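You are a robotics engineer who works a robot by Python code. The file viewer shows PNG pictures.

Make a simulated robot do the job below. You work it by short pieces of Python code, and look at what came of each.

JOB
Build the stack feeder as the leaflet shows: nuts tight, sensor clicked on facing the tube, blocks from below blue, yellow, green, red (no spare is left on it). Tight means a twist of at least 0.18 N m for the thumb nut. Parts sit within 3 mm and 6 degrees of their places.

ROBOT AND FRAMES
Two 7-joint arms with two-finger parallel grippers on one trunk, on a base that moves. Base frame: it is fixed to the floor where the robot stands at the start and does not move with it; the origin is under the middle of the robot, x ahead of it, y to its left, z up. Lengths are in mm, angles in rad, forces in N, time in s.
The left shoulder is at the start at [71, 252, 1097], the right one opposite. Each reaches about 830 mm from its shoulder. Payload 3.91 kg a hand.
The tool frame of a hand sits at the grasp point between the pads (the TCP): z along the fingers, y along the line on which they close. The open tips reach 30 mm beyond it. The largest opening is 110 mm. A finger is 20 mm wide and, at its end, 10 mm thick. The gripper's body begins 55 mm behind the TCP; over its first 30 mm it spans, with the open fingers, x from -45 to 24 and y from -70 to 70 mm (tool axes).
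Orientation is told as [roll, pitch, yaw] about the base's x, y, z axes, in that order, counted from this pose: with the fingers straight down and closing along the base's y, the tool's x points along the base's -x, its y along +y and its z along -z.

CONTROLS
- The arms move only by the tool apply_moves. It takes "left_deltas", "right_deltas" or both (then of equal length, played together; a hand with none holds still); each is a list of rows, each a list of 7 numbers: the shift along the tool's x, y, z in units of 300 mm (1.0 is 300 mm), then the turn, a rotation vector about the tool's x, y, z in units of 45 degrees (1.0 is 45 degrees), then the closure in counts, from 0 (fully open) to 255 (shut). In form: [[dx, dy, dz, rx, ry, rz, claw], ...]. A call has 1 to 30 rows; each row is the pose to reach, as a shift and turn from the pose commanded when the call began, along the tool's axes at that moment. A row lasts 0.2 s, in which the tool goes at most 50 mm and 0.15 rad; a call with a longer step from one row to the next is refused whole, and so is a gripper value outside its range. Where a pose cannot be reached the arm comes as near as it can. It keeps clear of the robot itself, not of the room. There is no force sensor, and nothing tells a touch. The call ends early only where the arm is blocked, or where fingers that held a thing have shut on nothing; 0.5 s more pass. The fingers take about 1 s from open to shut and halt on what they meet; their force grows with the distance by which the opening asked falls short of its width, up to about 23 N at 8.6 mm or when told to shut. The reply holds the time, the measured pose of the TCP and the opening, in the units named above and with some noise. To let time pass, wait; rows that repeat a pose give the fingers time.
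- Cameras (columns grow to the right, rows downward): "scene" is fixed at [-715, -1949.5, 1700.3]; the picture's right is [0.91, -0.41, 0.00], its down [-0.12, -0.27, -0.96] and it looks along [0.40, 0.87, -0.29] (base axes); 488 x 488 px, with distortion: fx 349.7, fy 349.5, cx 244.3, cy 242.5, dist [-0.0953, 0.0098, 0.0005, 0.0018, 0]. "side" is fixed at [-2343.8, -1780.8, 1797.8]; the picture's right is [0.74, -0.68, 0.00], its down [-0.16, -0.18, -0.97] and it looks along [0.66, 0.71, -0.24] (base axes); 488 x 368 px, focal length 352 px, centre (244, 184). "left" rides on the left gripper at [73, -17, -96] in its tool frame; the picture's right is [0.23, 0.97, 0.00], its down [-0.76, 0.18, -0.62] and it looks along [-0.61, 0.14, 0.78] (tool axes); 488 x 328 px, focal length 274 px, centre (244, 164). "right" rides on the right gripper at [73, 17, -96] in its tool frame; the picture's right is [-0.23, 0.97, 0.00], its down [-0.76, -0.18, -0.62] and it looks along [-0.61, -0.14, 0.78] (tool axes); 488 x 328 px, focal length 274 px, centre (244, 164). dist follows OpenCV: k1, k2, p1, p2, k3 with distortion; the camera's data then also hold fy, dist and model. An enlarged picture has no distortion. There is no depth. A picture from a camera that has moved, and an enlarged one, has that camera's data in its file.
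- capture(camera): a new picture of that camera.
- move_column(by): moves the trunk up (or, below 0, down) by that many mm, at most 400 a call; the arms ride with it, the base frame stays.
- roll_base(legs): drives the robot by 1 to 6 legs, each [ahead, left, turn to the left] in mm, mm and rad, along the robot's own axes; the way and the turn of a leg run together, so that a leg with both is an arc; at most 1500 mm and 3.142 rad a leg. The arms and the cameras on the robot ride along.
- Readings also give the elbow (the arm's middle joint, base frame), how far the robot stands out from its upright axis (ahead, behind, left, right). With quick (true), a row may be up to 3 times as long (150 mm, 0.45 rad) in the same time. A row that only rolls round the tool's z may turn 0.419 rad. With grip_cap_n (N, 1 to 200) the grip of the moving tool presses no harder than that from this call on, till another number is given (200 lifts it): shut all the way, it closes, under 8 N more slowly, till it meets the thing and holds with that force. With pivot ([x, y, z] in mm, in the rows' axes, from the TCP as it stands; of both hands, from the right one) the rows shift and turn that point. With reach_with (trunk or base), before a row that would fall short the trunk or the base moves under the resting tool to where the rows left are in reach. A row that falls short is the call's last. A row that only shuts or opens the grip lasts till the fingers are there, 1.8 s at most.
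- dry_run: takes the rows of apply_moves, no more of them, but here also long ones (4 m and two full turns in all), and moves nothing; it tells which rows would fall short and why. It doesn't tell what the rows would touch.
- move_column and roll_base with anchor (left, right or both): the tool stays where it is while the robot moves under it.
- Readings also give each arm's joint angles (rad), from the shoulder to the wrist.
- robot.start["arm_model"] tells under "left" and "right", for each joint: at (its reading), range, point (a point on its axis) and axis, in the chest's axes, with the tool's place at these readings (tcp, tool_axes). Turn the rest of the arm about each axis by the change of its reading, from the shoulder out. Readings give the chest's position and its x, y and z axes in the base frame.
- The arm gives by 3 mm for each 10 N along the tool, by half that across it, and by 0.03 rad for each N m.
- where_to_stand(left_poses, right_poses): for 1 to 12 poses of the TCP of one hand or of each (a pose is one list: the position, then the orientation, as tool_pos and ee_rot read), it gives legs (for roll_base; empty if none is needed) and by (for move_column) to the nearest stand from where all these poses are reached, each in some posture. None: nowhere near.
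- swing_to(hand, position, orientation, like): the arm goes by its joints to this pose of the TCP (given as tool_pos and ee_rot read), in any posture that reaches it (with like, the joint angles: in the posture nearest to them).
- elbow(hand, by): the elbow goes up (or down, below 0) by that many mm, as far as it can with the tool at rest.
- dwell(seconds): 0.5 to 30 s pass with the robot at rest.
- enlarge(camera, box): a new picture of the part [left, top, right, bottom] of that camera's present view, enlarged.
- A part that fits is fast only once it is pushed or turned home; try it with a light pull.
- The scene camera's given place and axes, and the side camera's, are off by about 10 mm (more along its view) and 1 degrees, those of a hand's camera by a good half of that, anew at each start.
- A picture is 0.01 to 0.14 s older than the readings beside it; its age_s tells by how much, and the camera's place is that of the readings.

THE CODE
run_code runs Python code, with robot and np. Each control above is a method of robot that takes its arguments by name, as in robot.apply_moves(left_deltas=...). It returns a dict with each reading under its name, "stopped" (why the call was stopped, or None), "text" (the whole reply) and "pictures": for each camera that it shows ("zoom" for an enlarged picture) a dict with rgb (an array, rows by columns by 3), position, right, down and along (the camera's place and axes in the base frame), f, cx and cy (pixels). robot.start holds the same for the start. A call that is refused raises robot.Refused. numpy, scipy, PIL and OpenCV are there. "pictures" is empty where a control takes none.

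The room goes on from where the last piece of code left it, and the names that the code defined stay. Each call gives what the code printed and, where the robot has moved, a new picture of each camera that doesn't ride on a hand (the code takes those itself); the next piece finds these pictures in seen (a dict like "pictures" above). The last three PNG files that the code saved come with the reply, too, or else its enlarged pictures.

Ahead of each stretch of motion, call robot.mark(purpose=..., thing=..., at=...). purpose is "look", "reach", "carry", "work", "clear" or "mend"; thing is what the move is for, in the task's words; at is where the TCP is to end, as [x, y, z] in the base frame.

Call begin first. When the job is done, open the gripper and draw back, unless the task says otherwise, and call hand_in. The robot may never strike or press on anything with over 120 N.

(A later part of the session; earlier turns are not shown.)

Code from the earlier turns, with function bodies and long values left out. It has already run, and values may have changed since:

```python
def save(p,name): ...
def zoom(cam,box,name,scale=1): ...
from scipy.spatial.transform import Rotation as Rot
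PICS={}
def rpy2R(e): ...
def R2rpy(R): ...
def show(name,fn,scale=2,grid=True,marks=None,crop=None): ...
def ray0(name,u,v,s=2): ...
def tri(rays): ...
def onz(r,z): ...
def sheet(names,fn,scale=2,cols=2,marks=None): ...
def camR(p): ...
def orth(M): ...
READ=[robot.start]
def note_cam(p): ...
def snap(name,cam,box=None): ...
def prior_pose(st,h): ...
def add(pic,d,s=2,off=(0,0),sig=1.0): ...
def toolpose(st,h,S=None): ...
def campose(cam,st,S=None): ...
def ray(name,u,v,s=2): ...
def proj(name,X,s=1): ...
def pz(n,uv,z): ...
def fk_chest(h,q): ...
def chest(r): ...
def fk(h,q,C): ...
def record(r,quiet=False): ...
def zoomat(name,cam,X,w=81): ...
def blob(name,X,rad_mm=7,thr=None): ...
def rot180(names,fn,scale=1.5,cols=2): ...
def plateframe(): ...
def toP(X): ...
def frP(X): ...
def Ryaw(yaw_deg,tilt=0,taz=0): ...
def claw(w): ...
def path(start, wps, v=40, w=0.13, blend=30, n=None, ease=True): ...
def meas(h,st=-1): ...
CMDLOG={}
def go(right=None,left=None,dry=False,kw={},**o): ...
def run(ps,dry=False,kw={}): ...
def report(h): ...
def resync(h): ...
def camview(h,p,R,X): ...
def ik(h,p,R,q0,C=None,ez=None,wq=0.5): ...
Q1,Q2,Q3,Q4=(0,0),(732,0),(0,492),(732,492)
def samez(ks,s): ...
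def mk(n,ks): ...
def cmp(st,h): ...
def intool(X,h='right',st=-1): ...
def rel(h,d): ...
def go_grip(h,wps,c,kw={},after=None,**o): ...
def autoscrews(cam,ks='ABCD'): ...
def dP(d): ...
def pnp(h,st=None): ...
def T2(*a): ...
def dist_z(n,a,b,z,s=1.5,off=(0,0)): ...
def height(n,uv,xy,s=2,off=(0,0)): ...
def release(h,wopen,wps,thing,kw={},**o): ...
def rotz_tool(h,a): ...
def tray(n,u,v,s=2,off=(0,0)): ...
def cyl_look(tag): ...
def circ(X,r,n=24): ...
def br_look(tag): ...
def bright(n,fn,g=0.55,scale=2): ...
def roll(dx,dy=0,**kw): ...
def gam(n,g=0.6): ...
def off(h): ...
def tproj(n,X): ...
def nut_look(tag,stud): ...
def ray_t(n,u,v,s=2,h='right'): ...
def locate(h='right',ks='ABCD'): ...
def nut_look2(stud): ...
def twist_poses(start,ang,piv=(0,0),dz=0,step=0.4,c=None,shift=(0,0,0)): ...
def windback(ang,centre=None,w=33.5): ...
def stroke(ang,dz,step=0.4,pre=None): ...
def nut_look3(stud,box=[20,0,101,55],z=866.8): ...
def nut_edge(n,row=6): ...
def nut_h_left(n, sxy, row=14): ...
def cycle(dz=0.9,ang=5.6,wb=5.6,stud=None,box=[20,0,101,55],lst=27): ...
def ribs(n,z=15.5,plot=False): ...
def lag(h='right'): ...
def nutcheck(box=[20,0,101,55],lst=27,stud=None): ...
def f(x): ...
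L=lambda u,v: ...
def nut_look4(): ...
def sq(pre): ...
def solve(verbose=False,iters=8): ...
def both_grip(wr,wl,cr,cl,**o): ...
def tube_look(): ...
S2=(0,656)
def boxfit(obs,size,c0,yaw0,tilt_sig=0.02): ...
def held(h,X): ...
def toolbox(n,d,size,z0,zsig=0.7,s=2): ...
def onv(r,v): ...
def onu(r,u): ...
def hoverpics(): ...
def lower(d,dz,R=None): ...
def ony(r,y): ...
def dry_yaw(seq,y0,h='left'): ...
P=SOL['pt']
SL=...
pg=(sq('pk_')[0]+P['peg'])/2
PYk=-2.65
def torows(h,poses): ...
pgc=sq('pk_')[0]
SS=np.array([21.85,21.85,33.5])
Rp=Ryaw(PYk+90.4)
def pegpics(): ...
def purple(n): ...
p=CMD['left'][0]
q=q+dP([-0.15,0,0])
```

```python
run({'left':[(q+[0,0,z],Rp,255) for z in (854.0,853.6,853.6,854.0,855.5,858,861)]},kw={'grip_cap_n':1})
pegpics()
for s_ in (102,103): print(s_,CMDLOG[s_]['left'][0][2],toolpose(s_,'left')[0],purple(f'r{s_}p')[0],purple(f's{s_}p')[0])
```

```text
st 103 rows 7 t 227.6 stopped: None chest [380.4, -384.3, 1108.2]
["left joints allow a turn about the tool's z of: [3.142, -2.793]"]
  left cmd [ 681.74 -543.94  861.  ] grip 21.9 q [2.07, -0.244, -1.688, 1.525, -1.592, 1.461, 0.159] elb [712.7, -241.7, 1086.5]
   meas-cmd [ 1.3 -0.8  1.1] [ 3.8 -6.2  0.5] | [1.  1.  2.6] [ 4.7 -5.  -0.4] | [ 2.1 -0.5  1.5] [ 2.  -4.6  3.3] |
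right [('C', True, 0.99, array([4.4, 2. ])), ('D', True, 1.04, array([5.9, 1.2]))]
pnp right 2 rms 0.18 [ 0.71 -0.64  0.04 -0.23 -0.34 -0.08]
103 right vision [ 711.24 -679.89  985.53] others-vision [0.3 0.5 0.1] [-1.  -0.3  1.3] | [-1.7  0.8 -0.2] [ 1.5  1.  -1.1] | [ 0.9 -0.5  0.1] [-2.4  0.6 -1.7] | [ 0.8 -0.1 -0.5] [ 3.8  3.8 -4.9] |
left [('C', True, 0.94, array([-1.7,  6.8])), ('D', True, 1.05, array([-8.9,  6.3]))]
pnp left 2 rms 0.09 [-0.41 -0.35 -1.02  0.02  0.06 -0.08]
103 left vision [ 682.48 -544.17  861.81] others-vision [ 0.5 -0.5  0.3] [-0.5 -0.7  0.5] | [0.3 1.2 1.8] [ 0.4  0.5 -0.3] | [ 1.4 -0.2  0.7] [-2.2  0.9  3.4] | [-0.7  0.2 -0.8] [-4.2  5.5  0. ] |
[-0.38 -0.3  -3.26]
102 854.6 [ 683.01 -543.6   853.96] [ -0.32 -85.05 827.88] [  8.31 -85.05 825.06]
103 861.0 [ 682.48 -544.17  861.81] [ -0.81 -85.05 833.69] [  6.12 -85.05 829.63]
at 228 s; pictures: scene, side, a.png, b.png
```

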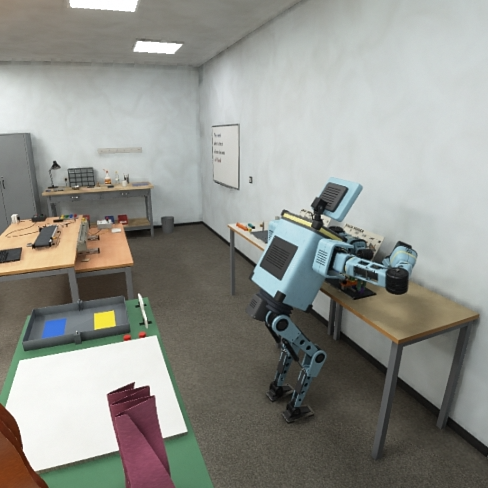

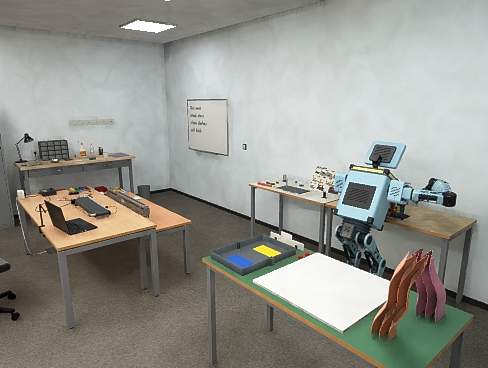

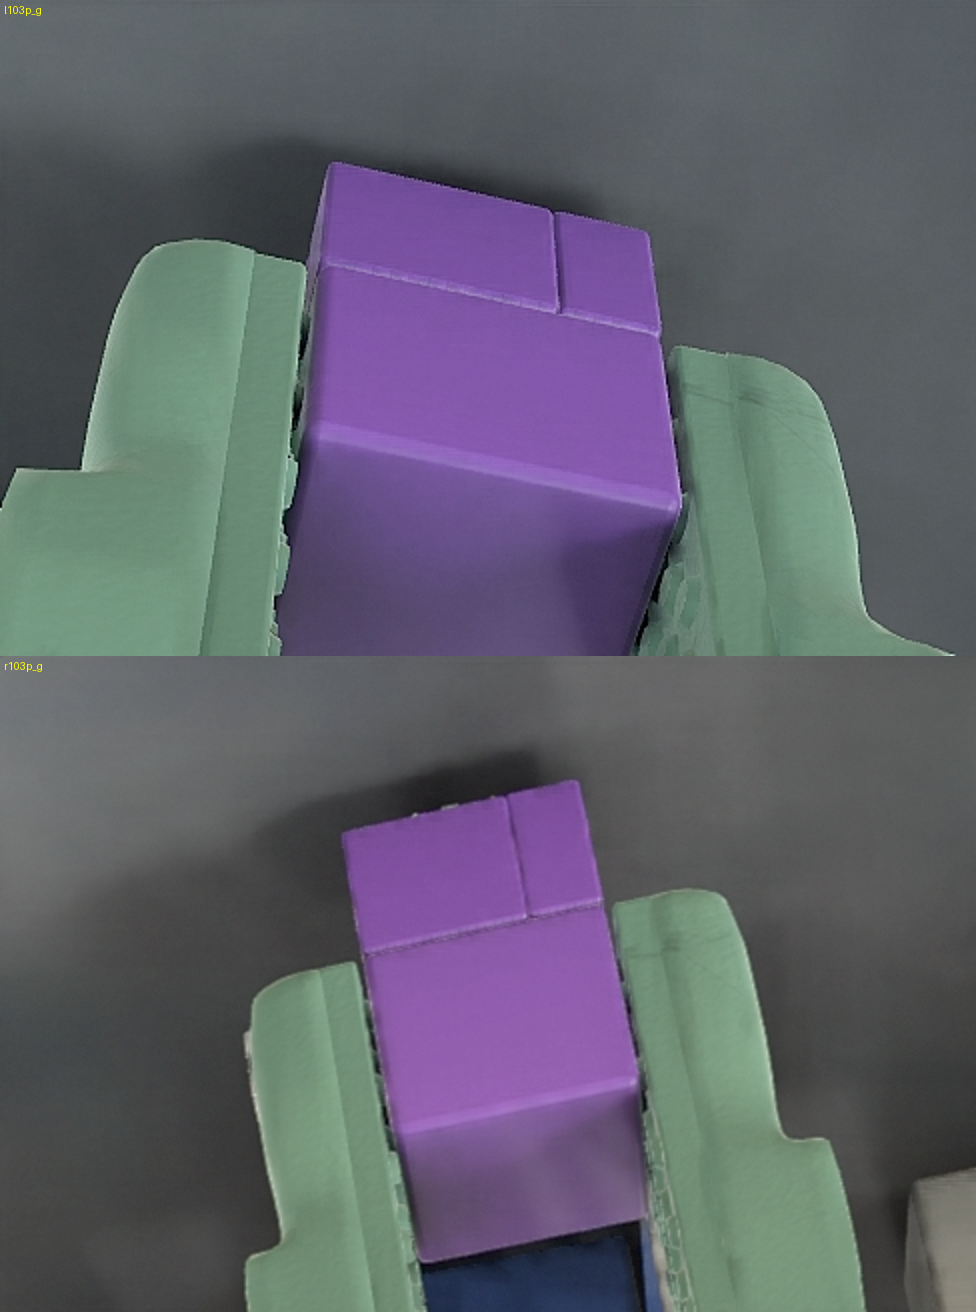

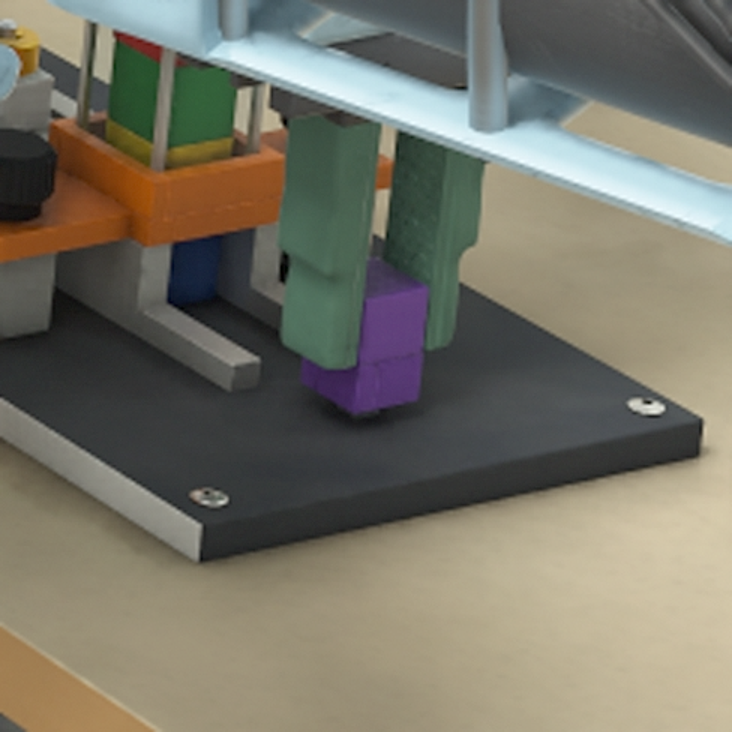

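```python
print([ (k,round(P[k][2],2)) for k in ['A','B','C','D','bs_fr','bs_nl','bs_nr','sl_nlb','sl_nrb']])
for a,b in (((412,157),(423,813)),((515,180),(505,796))):
    X,e=T2(('l99p',a,2,Q1),('r99p',b,2,S2)); print(toP(X),e)
print([(k,v['st'],v['cam'][0]) for k,v in PICS.items() if v['st']<12 and not k.startswith(('left','right'))])
```

```text
[('A', np.float64(812.4)), ('B', np.float64(812.41)), ('C', np.float64(812.41)), ('D', np.float64(812.36)), ('bs_fr', np.float64(839.35)), ('bs_nl', np.float64(838.89)), ('bs_nr', np.float64(838.69)), ('sl_nlb', np.float64(799.6)), ('sl_nrb', np.float64(799.91))]
[  3.81 -88.6  811.23] [0.0, 0.0]
[ -3.99 -88.8  811.51] [0.0, 0.0]
[('s1', 0, 's'), ('s2', 0, 's'), ('d1', 0, 's'), ('d2', 0, 's'), ('r1', 0, 'r'), ('l1', 0, 'l'), ('rfL', 0, 'r'), ('rfR', 0, 'r'), ('lfL', 0, 'l'), ('lfR', 0, 'l'), ('s3', 0, 's'), ('s4', 0, 's'), ('s5', 0, 's'), ('s6', 0, 's'), ('R1', 1, 'r'), ('L1', 1, 'l'), ('L1a', 1, 'l'), ('L1s', 1, 'l'), ('L1c', 1, 'l'), ('L1w', 1, 'l'), ('L1e', 1, 'l'), ('R1b', 1, 'r'), ('R1s', 1, 'r'), ('R1p', 1, 'r'), ('R1n', 1, 'r'), ('L1B', 1, 'l'), ('L1n', 1, 'l'), ('L1u', 1, 'l'), ('L1b', 1, 'l'), ('L1d', 1, 'l'), ('L1f', 1, 'l'), ('R3', 3, 'r'), ('L3', 3, 'l'), ('R3s', 3, 'r'), ('R3c', 3, 'r'), ('R3d', 3, 'r'), ('R3f', 3, 'r'), ('L3a', 3, 'l'), ('L3b', 3, 'l'), ('L3c', 3, 'l'), ('L3t', 3, 'l'), ('L3e', 3, 'l'), ('L3g', 3, 'l'), ('L3y', 3, 'l'), ('R3n', 3, 'r'), ('S3', 3, 's'), ('R4', 4, 'r'), ('R4s', 4, 'r'), ('R4n', 4, 'r'), ('R5s', 5, 'r'), ('R6', 6, 'r'), ('R6s', 6, 'r'), ('L6s', 6, 'l'), ('R6p', 6, 'r'), ('R6n', 6, 'r'), ('R7s', 7, 'r'), ('L7s', 7, 'l'), ('R8s', 8, 'r'), ('L8s', 8, 'l'), ('R9', 10, 'r'), ('R9g', 10, 'r'), ('R9s', 10, 'r'), ('R9c', 10, 'r'), ('L9s', 10, 'l'), ('R9n', 10, 'r'), ('R9b', 10, 'r'), ('R9k',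 10, 'r'), ('R9u', 10, 'r'), ('R11', 11, 'r'), ('R11g', 11, 'r'), ('R11s', 11, 'r')]
at 228 s; pictures: none, as the robot has not moved
```

```python
sheet(['L1','L1a','L1b','L1c','L1d','L1e','L1f','L3','L3a','L3b','L3c','L3e'],'a.png',1,3)
```

```text
at 228 s; pictures: a.png
```

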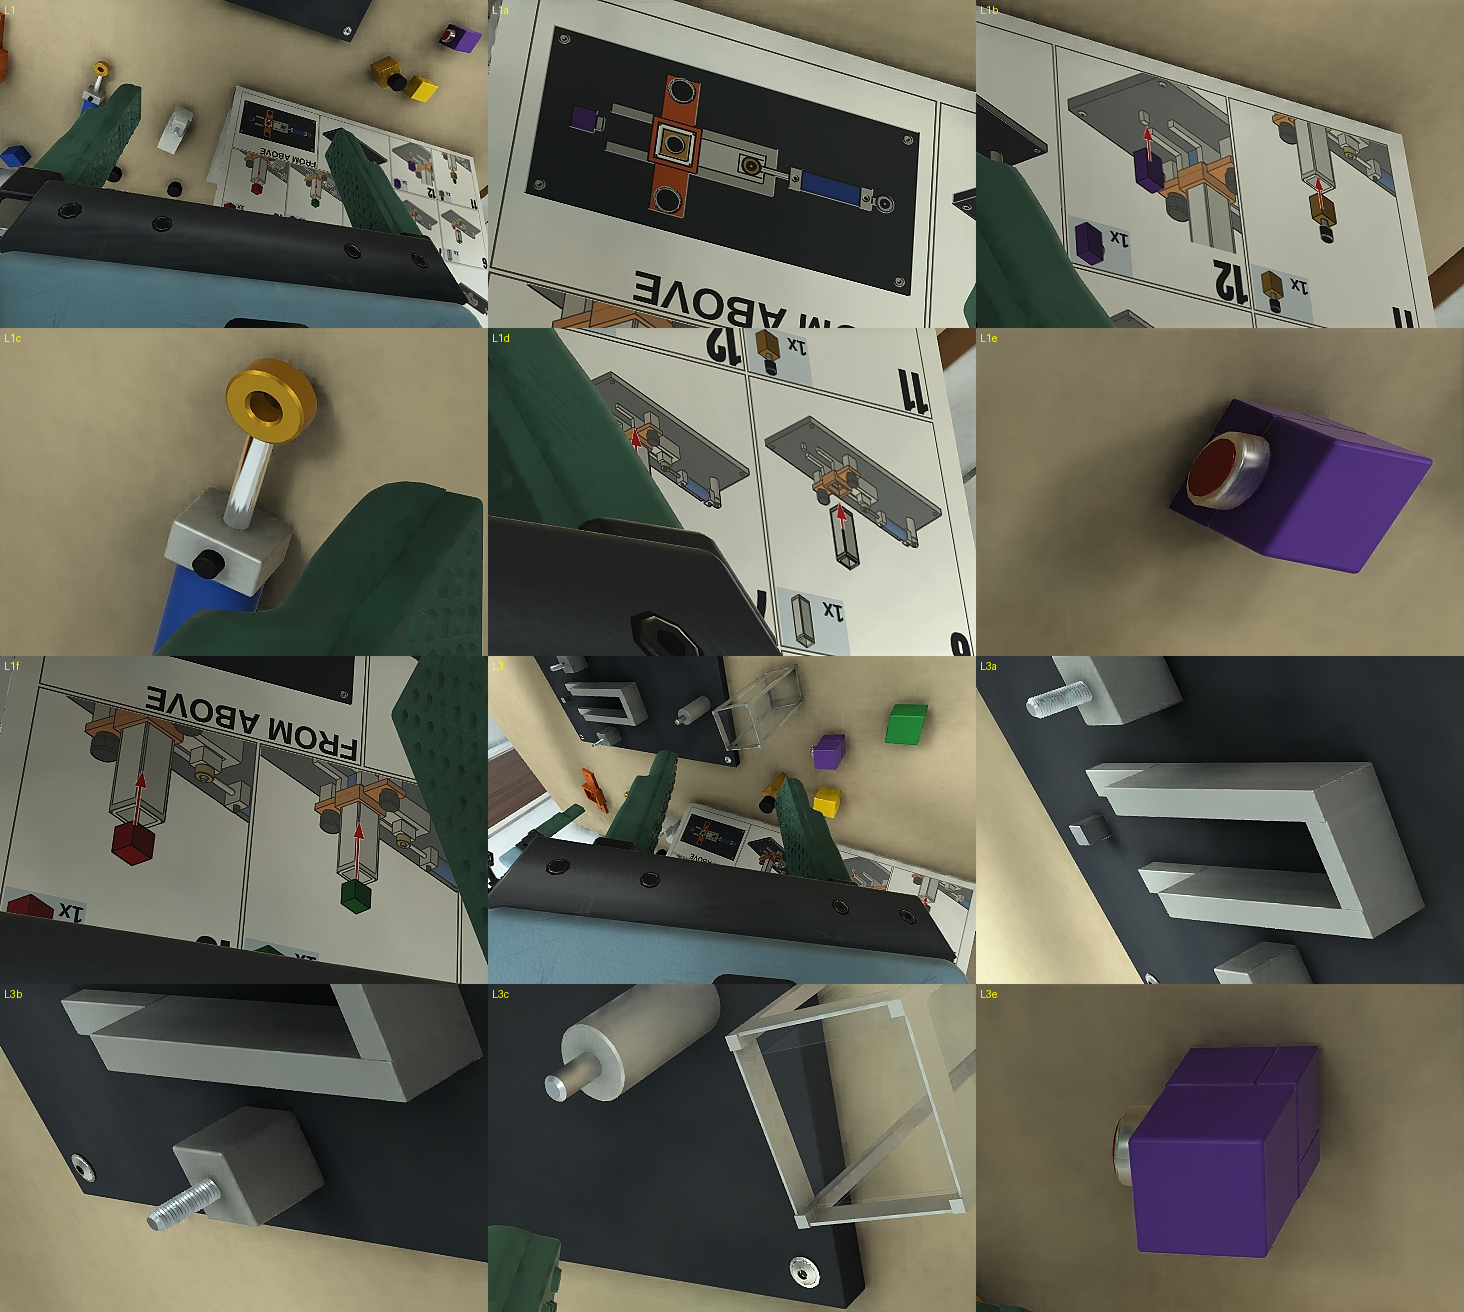

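```python
robot.mark(purpose='mend',thing='sensor',at=[float(q[0]),float(q[1]),855.0])
run({'left':[(q+[0,0,z],Rp,255) for z in (861,861.5,864,870,877,882)]},kw={'grip_cap_n':200})
pegpics()
```

```text
st 104 rows 6 t 229.1 stopped: None chest [380.1, -384.2, 1108.2]
["left joints allow a turn about the tool's z of: [3.142, -2.793]"]
  left cmd [ 681.74 -543.94  882.  ] grip 20.9 q [2.1, -0.241, -1.653, 1.534, -1.566, 1.491, 0.159] elb [711.5, -236.3, 1095.5]
   meas-cmd [ 1.7 -0.7  1.3] [ 5.8 -6.2  0.5] | [2.  1.2 2. ] [ 5.1 -6.9 -0.3] | [ 1.5 -0.2  0.8] [ 2.7 -6.3  0.3] |
right [('C', True, 0.99, array([4.6, 1.6])), ('D', True, 1.05, array([5.9, 1. ]))]
pnp right 2 rms 0.17 [ 0.75 -0.59  0.05 -0.21 -0.3  -0.13]
104 right vision [ 710.98 -679.79  985.63] others-vision [0.2 0.5 0.1] [-1.  -0.2  1.3] | [-1.7  0.7 -0.2] [ 1.4  0.8 -1.1] | [ 0.8 -0.5  0.1] [-2.4  0.4 -1.7] | [ 1.  -0.2 -0.6] [ 3.8  3.9 -4.9] |
left [('C', True, 1.01, array([-4.7,  4.1])), ('D', True, 1.07, array([-16.3,   0.8]))]
pnp left 2 rms 0.18 [-1.06 -0.03 -1.44  0.07  0.04  0.36]
104 left vision [ 682.52 -543.68  882.2 ] others-vision [ 0.9 -0.9  1.1] [0.3 0.3 0. ] | [1.2 1.  1.8] [-0.4 -0.4 -0.7] | [ 0.7 -0.5  0.6] [-2.8  0.3 -0.1] | [-0.8 -0.3 -0.2] [-5.5  6.5 -0.5] |
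[-0.32  0.25 17.12]
at 229 s; pictures: scene, side, a.png, b.png
```

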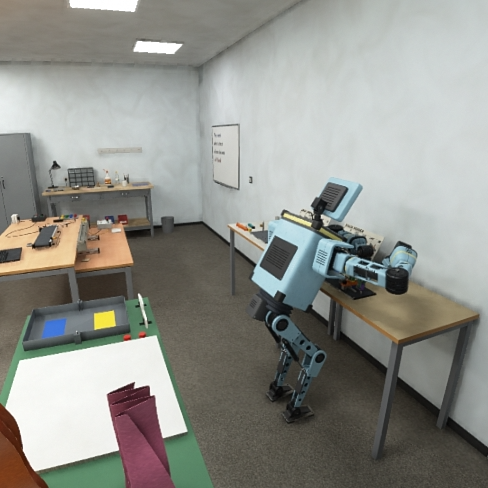

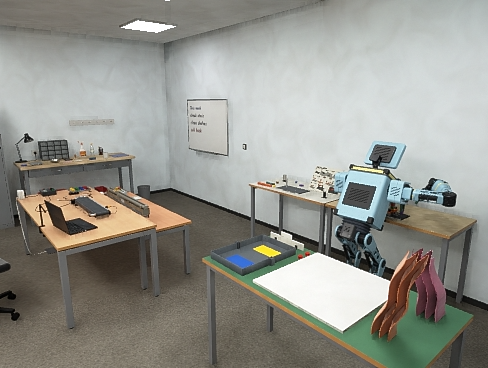

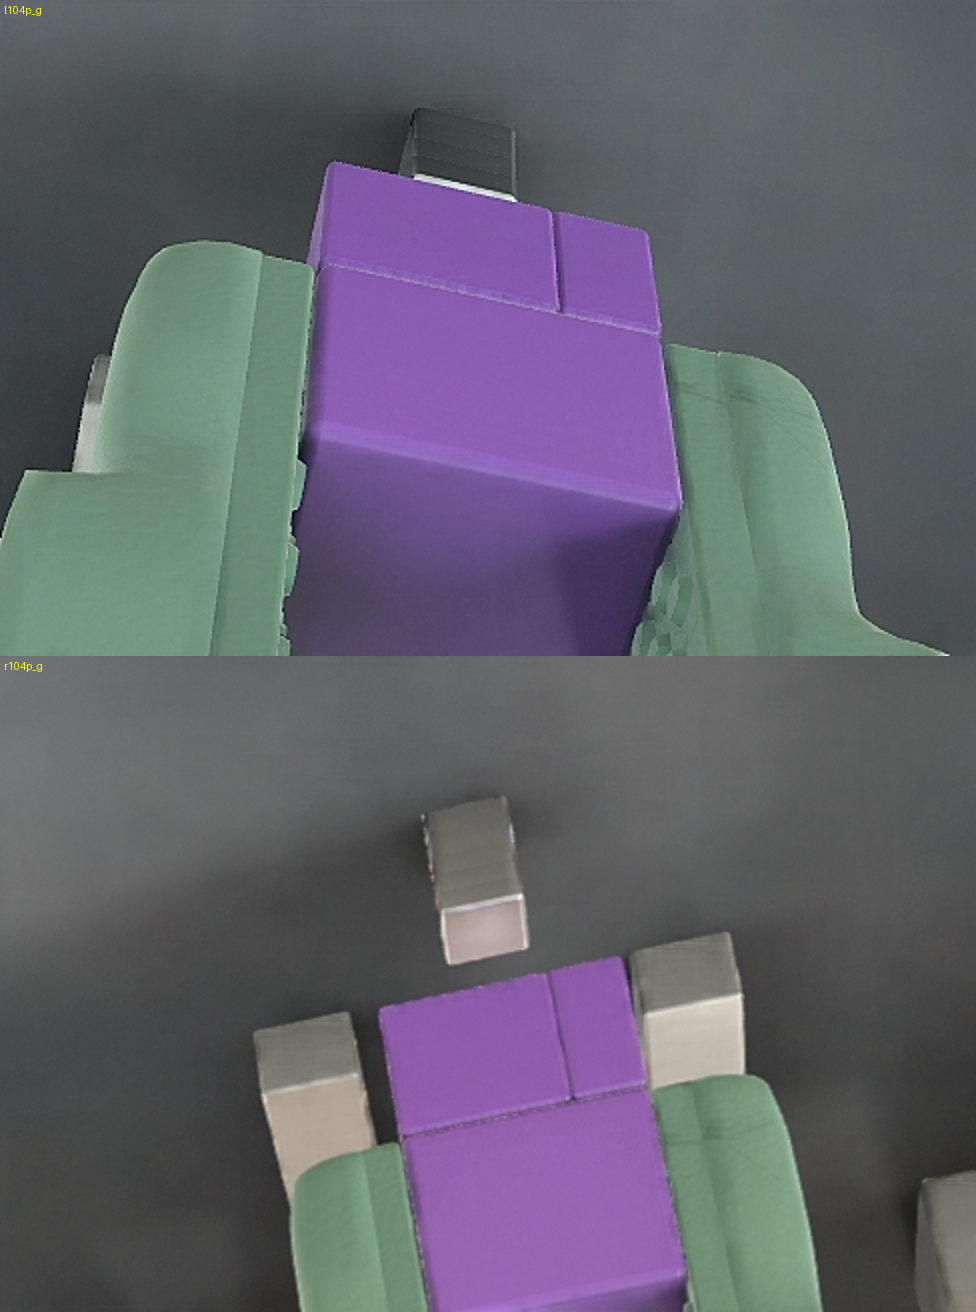

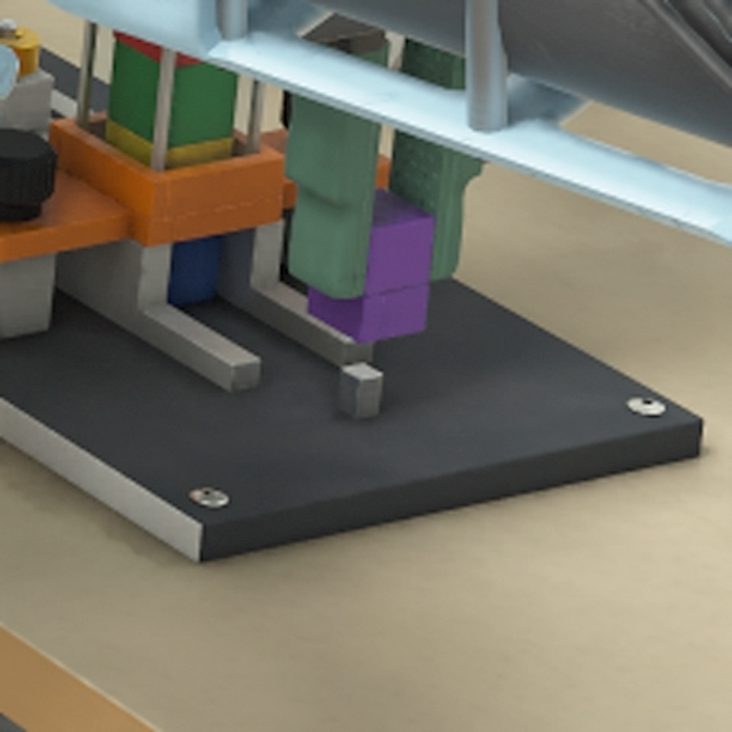

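```python
add('l104p',{'pk_a':(518,197),'pk_d':(413,173)},2,Q1,1.0)
add('r104p',{'pk_a':(522,893),'pk_b':(529,948),'pk_c':(446,965),'pk_d':(439,910)},2,S2,0.8)
pnp('left'); pnp('right')
LC={(1,-1,-1):(329,160),(-1,-1,-1):(649,231),(1,-1,1):(304,429),(-1,-1,1):(683,507)}
ob=[('l104p',2,np.array(Q1),LC),
    ('r104p',2,np.array(S2),{(1,-1,-1):(378,1008),(-1,-1,-1):(623,955),(-1,-1,1):(687,1274)})]
c,rv=boxfit(ob,SS,pg+[0,0,32],PYk,tilt_sig=0.05); print('bottom',toP(c+Rot.from_rotvec(rv).apply([0,0,-SS[2]/2]))-toP(pgc),intool(c,'left'))
for s_ in range(92,105):
    pz,Rz=toolpose(s_,'left'); print(s_,(pz-CMDLOG[s_]['left'][0]).round(2),pz.round(2),(Rot.from_matrix(Rz@Rp.T).as_rotvec()*1000).round(1),READ[s_]['chest position'])
```

```text
pnp left 4 rms 0.36 [-1.08 -0.06 -1.53  0.06  0.03  0.42]
pnp right 6 rms 0.35 [ 0.76 -0.62  0.15 -0.17 -0.33 -0.09]
boxfit rms 0.66 rot [-16.8  -5.7   6.9]
bottom [-0.37  0.92 13.82] [-1.02  0.07 28.16]
92 [-0.24 -1.    2.05] [ 682.33 -544.33  888.05] [ 2.6 -4.2 -7. ] [380.1, -385.1, 1109.2]
93 [ 1.02 -0.08  1.38] [ 684.21 -542.83  866.87] [ 3.5 -4.1  2.3] [380.1, -385.1, 1109.2]
94 [ 1.17 -0.07  0.84] [ 683.12 -543.87  866.34] [ 3.3 -4.4  3. ] [380.1, -385.1, 1109.2]
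95 [ 1.06 -0.    0.47] [ 682.81 -543.84  859.97] [ 2.9 -3.9  2.3] [380.1, -385.1, 1109.2]
96 [1.33 0.21 6.78] [ 683.07 -543.63  853.98] [ 4.1 -1.7  3.3] [379.6, -384.7, 1109.3]
97 [ 1.32  0.16 -1.49] [ 683.06 -543.68  854.01] [ 4.6 -1.8  3.4] [380.3, -385.1, 1109.1]
98 [ 1.21 -0.19 -0.37] [ 682.95 -544.02  856.43] [ 4.8 -4.7  3.1] [380.0, -384.9, 1109.2]
99 [0.81 0.35 1.33] [ 682.55 -543.49  873.33] [ 1.3 -4.2  2.7] [380.1, -385.1, 1109.2]
100 [ 1.28 -0.08  1.84] [ 683.17 -544.02  861.84] [ 4.6 -4.2  2.7] [380.2, -385.1, 1109.1]
101 [ 1.12  0.31 10.13] [ 682.86 -543.63  854.13] [ 0.8 -4.3  3.3] [380.2, -382.8, 1108.9]
102 [ 1.27  0.34 -0.64] [ 683.01 -543.6   853.96] [ 2.4 -3.9  3.1] [380.2, -384.0, 1108.0]
103 [ 0.74 -0.23  0.81] [ 682.48 -544.17  861.81] [ 4.2 -5.5 -0. ] [380.4, -384.3, 1108.2]
104 [0.77 0.22 0.11] [ 682.51 -543.71  882.11] [ 5.5 -6.5  0.5] [380.1, -384.2, 1108.2]
at 229 s; pictures: none, as the robot has not moved
```

```python
SL=SL+[-0.25,0,1.85]
q=q+dP([0.1,-0.4,0])
run({'left':[(q+[0,0,z],Rp,255) for z in (877,871,867.5,865,862.5)]})
pegpics()
```

```text
st 105 rows 5 t 230.4 stopped: None chest [380.2, -384.3, 1108.1]
["left joints allow a turn about the tool's z of: [3.142, -2.793]"]
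  left cmd [ 681.82 -544.34  862.5 ] grip 20.9 q [2.07, -0.243, -1.686, 1.527, -1.593, 1.464, 0.157] elb [712.2, -241.3, 1087.5]
   meas-cmd [1.9 0.  0.3] [ 5.8 -6.2  0.5] | [1.4 1.7 1.9] [ 5.8 -6.3  1.5] | [1.8 0.4 0.6] [ 2.9 -5.6  0.3] |
right [('C', True, 0.97, array([3.5, 1.5])), ('D', True, 1.05, array([5.5, 0.6]))]
pnp right 2 rms 0.22 [ 0.64 -0.66  0.21 -0.2  -0.31 -0.04]
105 right vision [ 710.97 -679.91  985.69] others-vision [ 0.3  0.5 -0.1] [-1.  -0.2  1.2] | [-1.6  0.8 -0.3] [ 1.4  0.9 -1.2] | [ 1.  -0.4 -0.1] [-2.3  0.5 -1.7] | [ 1.  -0.1 -0.7] [ 3.8  3.9 -5. ] |
left [('C', True, 0.95, array([-11.6,   2. ])), ('D', True, 1.04, array([-10.2,   4. ]))]
pnp left 2 rms 0.09 [-0.93 -0.52  0.14 -0.06  0.25 -0.29]
105 left vision [ 682.51 -544.    863.76] others-vision [ 1.2 -0.3 -1. ] [ 0.1 -0.2 -0.2] | [0.7 1.3 0.7] [ 0.1 -0.3  0.8] | [ 1.1  0.  -0.7] [-2.8  0.4 -0.4] | [-0.7 -0.3 -1.3] [-5.7  6.  -0.7] |
[-0.34  0.2  -3.16]
at 230 s; pictures: scene, side, a.png, b.png
```

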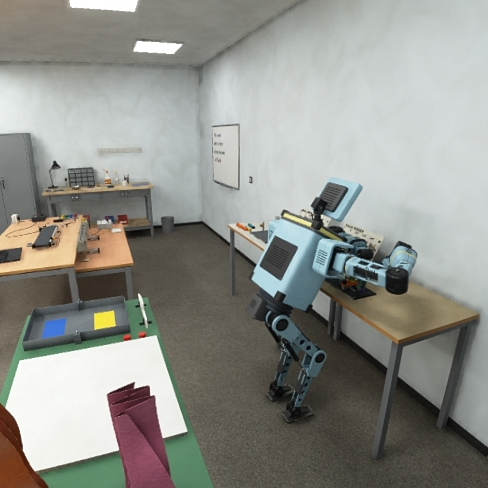

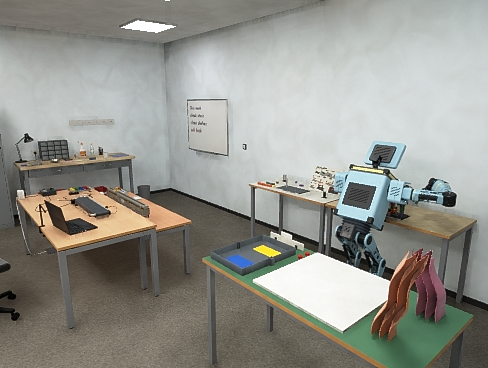

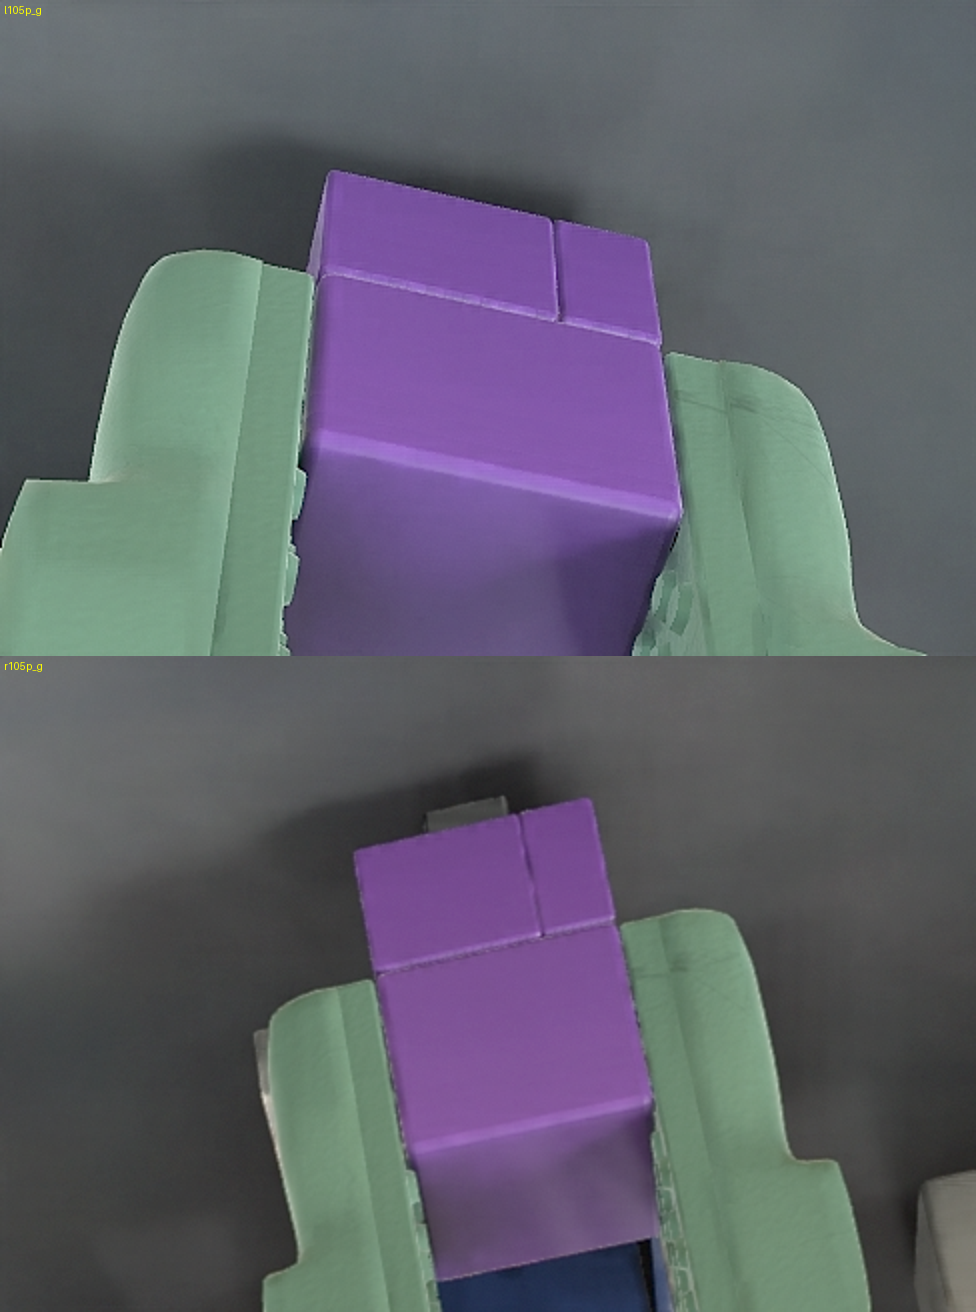

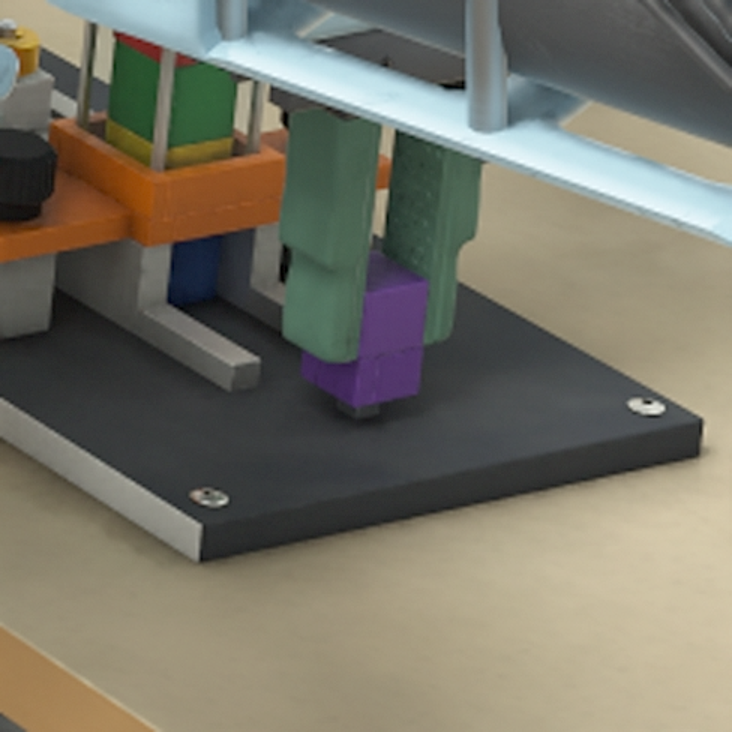

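```python
q=q+dP([0.3,0,0])
robot.mark(purpose='work',thing='sensor',at=[float(q[0]),float(q[1]),855.0])
run({'left':[(q+[0,0,z],Rp,255) for z in (859.5,856.5,854.8,853.8)]})
pegpics()
def tab(ss):
    for s_ in ss:
        pz,Rz=toolpose(s_,'left'); print(s_,(pz-CMDLOG[s_]['left'][0]).round(2),pz.round(2),(Rot.from_matrix(Rz@Rp.T).as_rotvec()*1000).round(1),READ[s_]['chest position'],purple(f'r{s_}p')[0],purple(f's{s_}p')[0])
tab([96,101,105,106])
```

```text
st 106 rows 4 t 231.6 stopped: None chest [380.0, -384.1, 1108.2]
["left joints allow a turn about the tool's z of: [3.142, -2.793]"]
  left cmd [ 682.12 -544.36  853.8 ] grip 20.9 q [2.058, -0.246, -1.696, 1.517, -1.599, 1.456, 0.15] elb [711.1, -242.0, 1083.5]
   meas-cmd [1.9 0.4 3.2] [3.  0.9 1.5] | [1.5 0.6 2.8] [ 4.9 -1.6  0.6] | [ 1.8 -0.1  2.7] [ 3.3 -1.6 -0.8] |
right [('C', True, 1.03, array([5.7, 1.2])), ('D', True, 1.05, array([6.2, 0.7]))]
pnp right 2 rms 0.13 [ 0.86 -0.47 -0.04 -0.19 -0.37 -0.14]
106 right vision [ 710.99 -679.52  985.54] others-vision [0.1 0.3 0.2] [-1.  -0.1  1.4] | [-1.8  0.6 -0.1] [ 1.3  0.9 -1.1] | [ 1.  -0.4  0.4] [-1.1 -0.9 -2.3] | [ 1.  -0.5 -0.5] [ 3.8  4.  -4.9] |
left [('C', True, 0.94, array([-6.3,  3.1])), ('D', True, 1.05, array([-11.2,   3.9]))]
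pnp left 2 rms 0.1 [-0.72 -0.29 -0.5   0.01  0.21 -0.38]
106 left vision [ 683.07 -544.16  856.32] others-vision [0.9 0.2 0.7] [-0.9  1.1  0.8] | [0.5 0.4 0.3] [ 0.9 -1.5 -0.1] | [ 0.9 -0.3  0.2] [-0.7 -1.5 -1.4] | [-1.  -0.2 -2.5] [-4.   0.2 -0.7] |
[ -0.01  -0.02 -10.61]
96 [1.33 0.21 6.78] [ 683.07 -543.63  853.98] [ 4.1 -1.7  3.3] [379.6, -384.7, 1109.3] [ -0.39 -85.05 827.88] [  8.09 -85.05 825.  ]
101 [ 1.12  0.31 10.13] [ 682.86 -543.63  854.13] [ 0.8 -4.3  3.3] [380.2, -382.8, 1108.9] [ -0.28 -85.05 827.86] [  8.12 -85.05 825.02]
105 [0.69 0.34 1.26] [ 682.51 -544.    863.76] [ 5.7 -6.   0.7] [380.2, -384.3, 1108.1] [ -0.84 -85.05 835.79] [  5.79 -85.05 831.19]
106 [0.95 0.2  2.52] [ 683.07 -544.16  856.32] [ 4.  -0.2  0.7] [380.0, -384.1, 1108.2] [ -0.29 -85.05 827.86] [  6.68 -85.05 824.08]
at 232 s; pictures: scene, side, a.png, b.png
```

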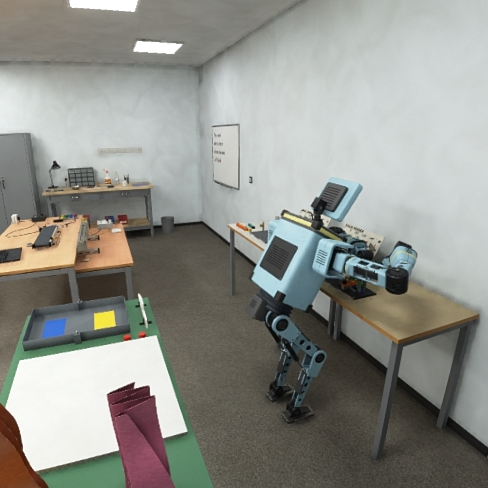

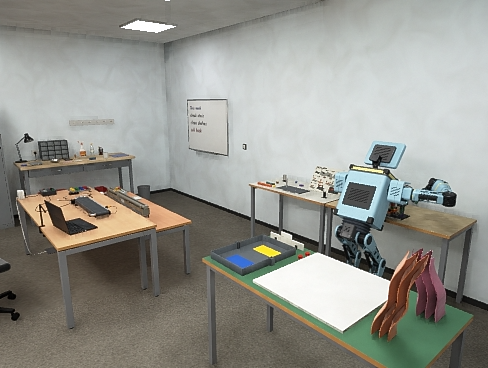

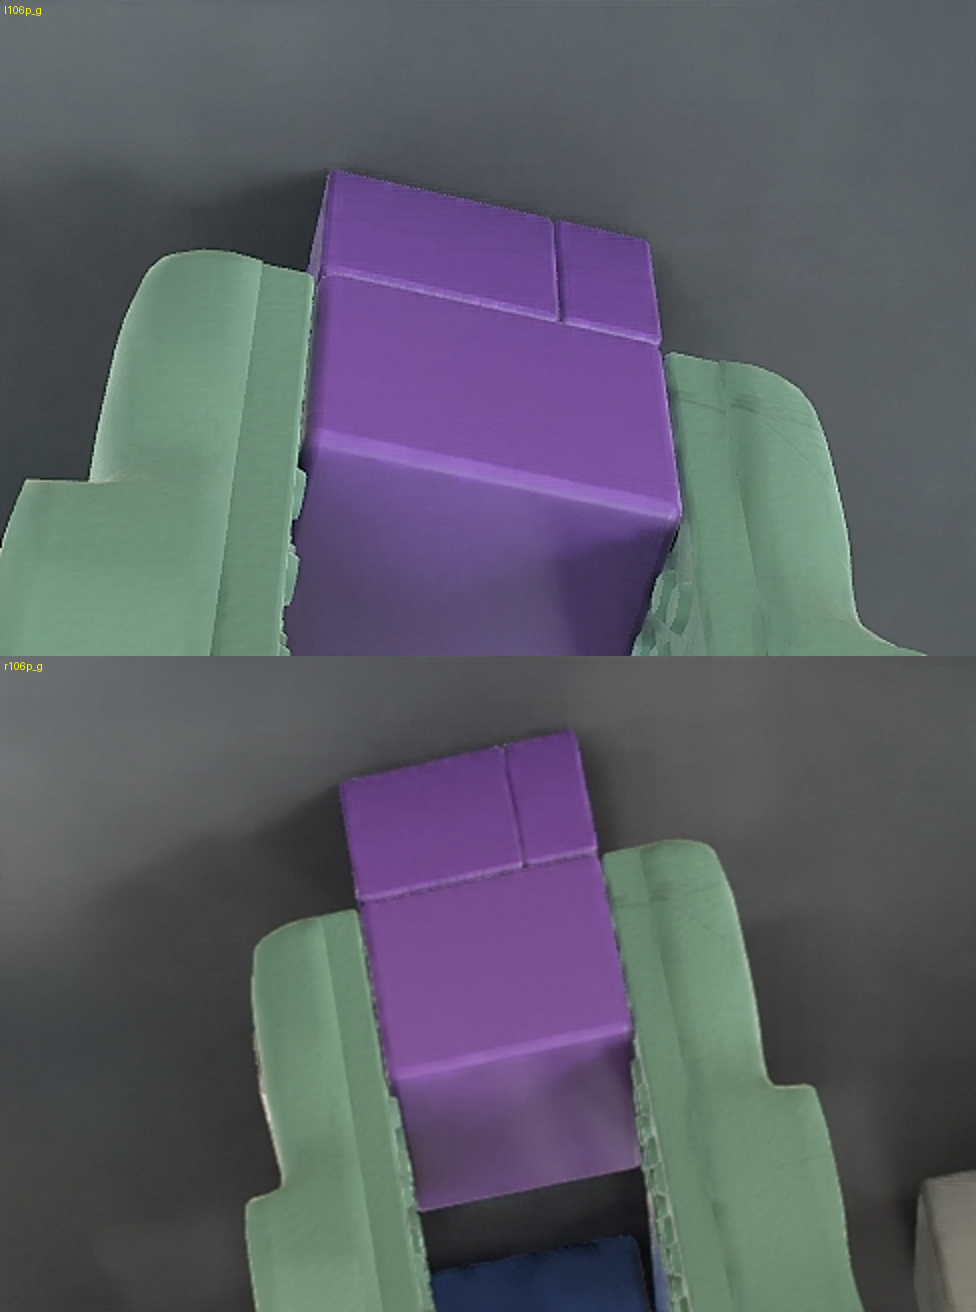

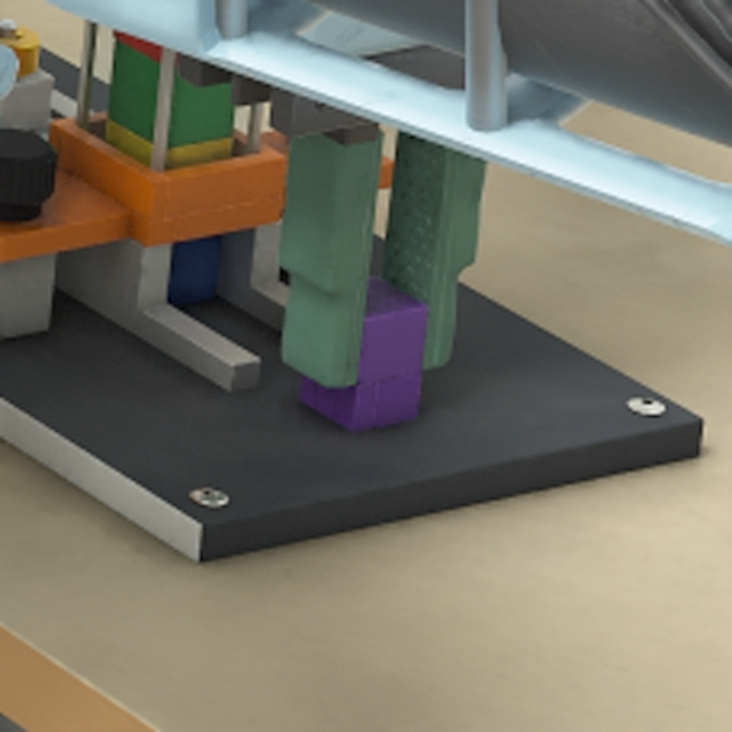

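```python
run({'left':[(q+[0,0,z],Rp,255) for z in (851.5,849,848.5,851,853.8,855.4,856.3)]})
pegpics(); tab([96,101,106,107])
```

```text
st 107 rows 7 t 233.1 stopped: None chest [380.2, -384.3, 1108.1]
["left joints allow a turn about the tool's z of: [3.142, -2.793]"]
  left cmd [ 682.12 -544.36  856.3 ] grip 20.9 q [2.058, -0.244, -1.696, 1.518, -1.599, 1.456, 0.152] elb [711.1, -242.0, 1083.5]
   meas-cmd [1.9 0.4 0.7] [3.  0.9 1.5] | [1.5 0.6 0.4] [ 4.8 -1.9  0.6] | [2.5 0.3 0. ] [ 3.5 -1.3  2.2] |
right [('C', True, 1.0, array([4.2, 1.7])), ('D', True, 1.04, array([5.8, 1.1]))]
pnp right 2 rms 0.18 [ 0.71 -0.63  0.08 -0.22 -0.27 -0.14]
107 right vision [ 711.   -679.88  985.67] others-vision [0.3 0.5 0. ] [-1.  -0.3  1.4] | [-1.7  0.8 -0.2] [ 1.5  0.8 -1.1] | [ 0.9 -0.5 -0.1] [-2.4  0.5 -1.6] | [ 1.  -0.1 -0.7] [ 3.7  3.9 -4.8] |
left [('C', True, 0.93, array([-6.4,  2.6])), ('D', True, 1.05, array([-12. ,   4.4]))]
pnp left 2 rms 0.19 [-0.75 -0.29 -0.53  0.02  0.35 -0.79]
107 left vision [ 683.06 -544.16  856.34] others-vision [0.9 0.2 0.7] [-0.9  1.1  1.2] | [0.6 0.4 0.4] [ 0.9 -1.8  0.4] | [ 1.5  0.1 -0. ] [-0.5 -1.1  1.9] | [-0.9 -0.2 -0. ] [-3.9  0.2 -0.3] |
[ -0.02  -0.02 -10.59]
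96 [1.33 0.21 6.78] [ 683.07 -543.63  853.98] [ 4.1 -1.7  3.3] [379.6, -384.7, 1109.3] [ -0.39 -85.05 827.88] [  8.09 -85.05 825.  ]
101 [ 1.12  0.31 10.13] [ 682.86 -543.63  854.13] [ 0.8 -4.3  3.3] [380.2, -382.8, 1108.9] [ -0.28 -85.05 827.86] [  8.12 -85.05 825.02]
106 [0.95 0.2  2.52] [ 683.07 -544.16  856.32] [ 4.  -0.2  0.7] [380.0, -384.1, 1108.2] [ -0.29 -85.05 827.86] [  6.68 -85.05 824.08]
107 [0.94 0.2  0.04] [ 683.06 -544.16  856.34] [ 3.9 -0.2  0.3] [380.2, -384.3, 1108.1] [ -0.32 -85.05 827.87] [  6.76 -85.05 824.19]
at 233 s; pictures: scene, side, a.png, b.png
```

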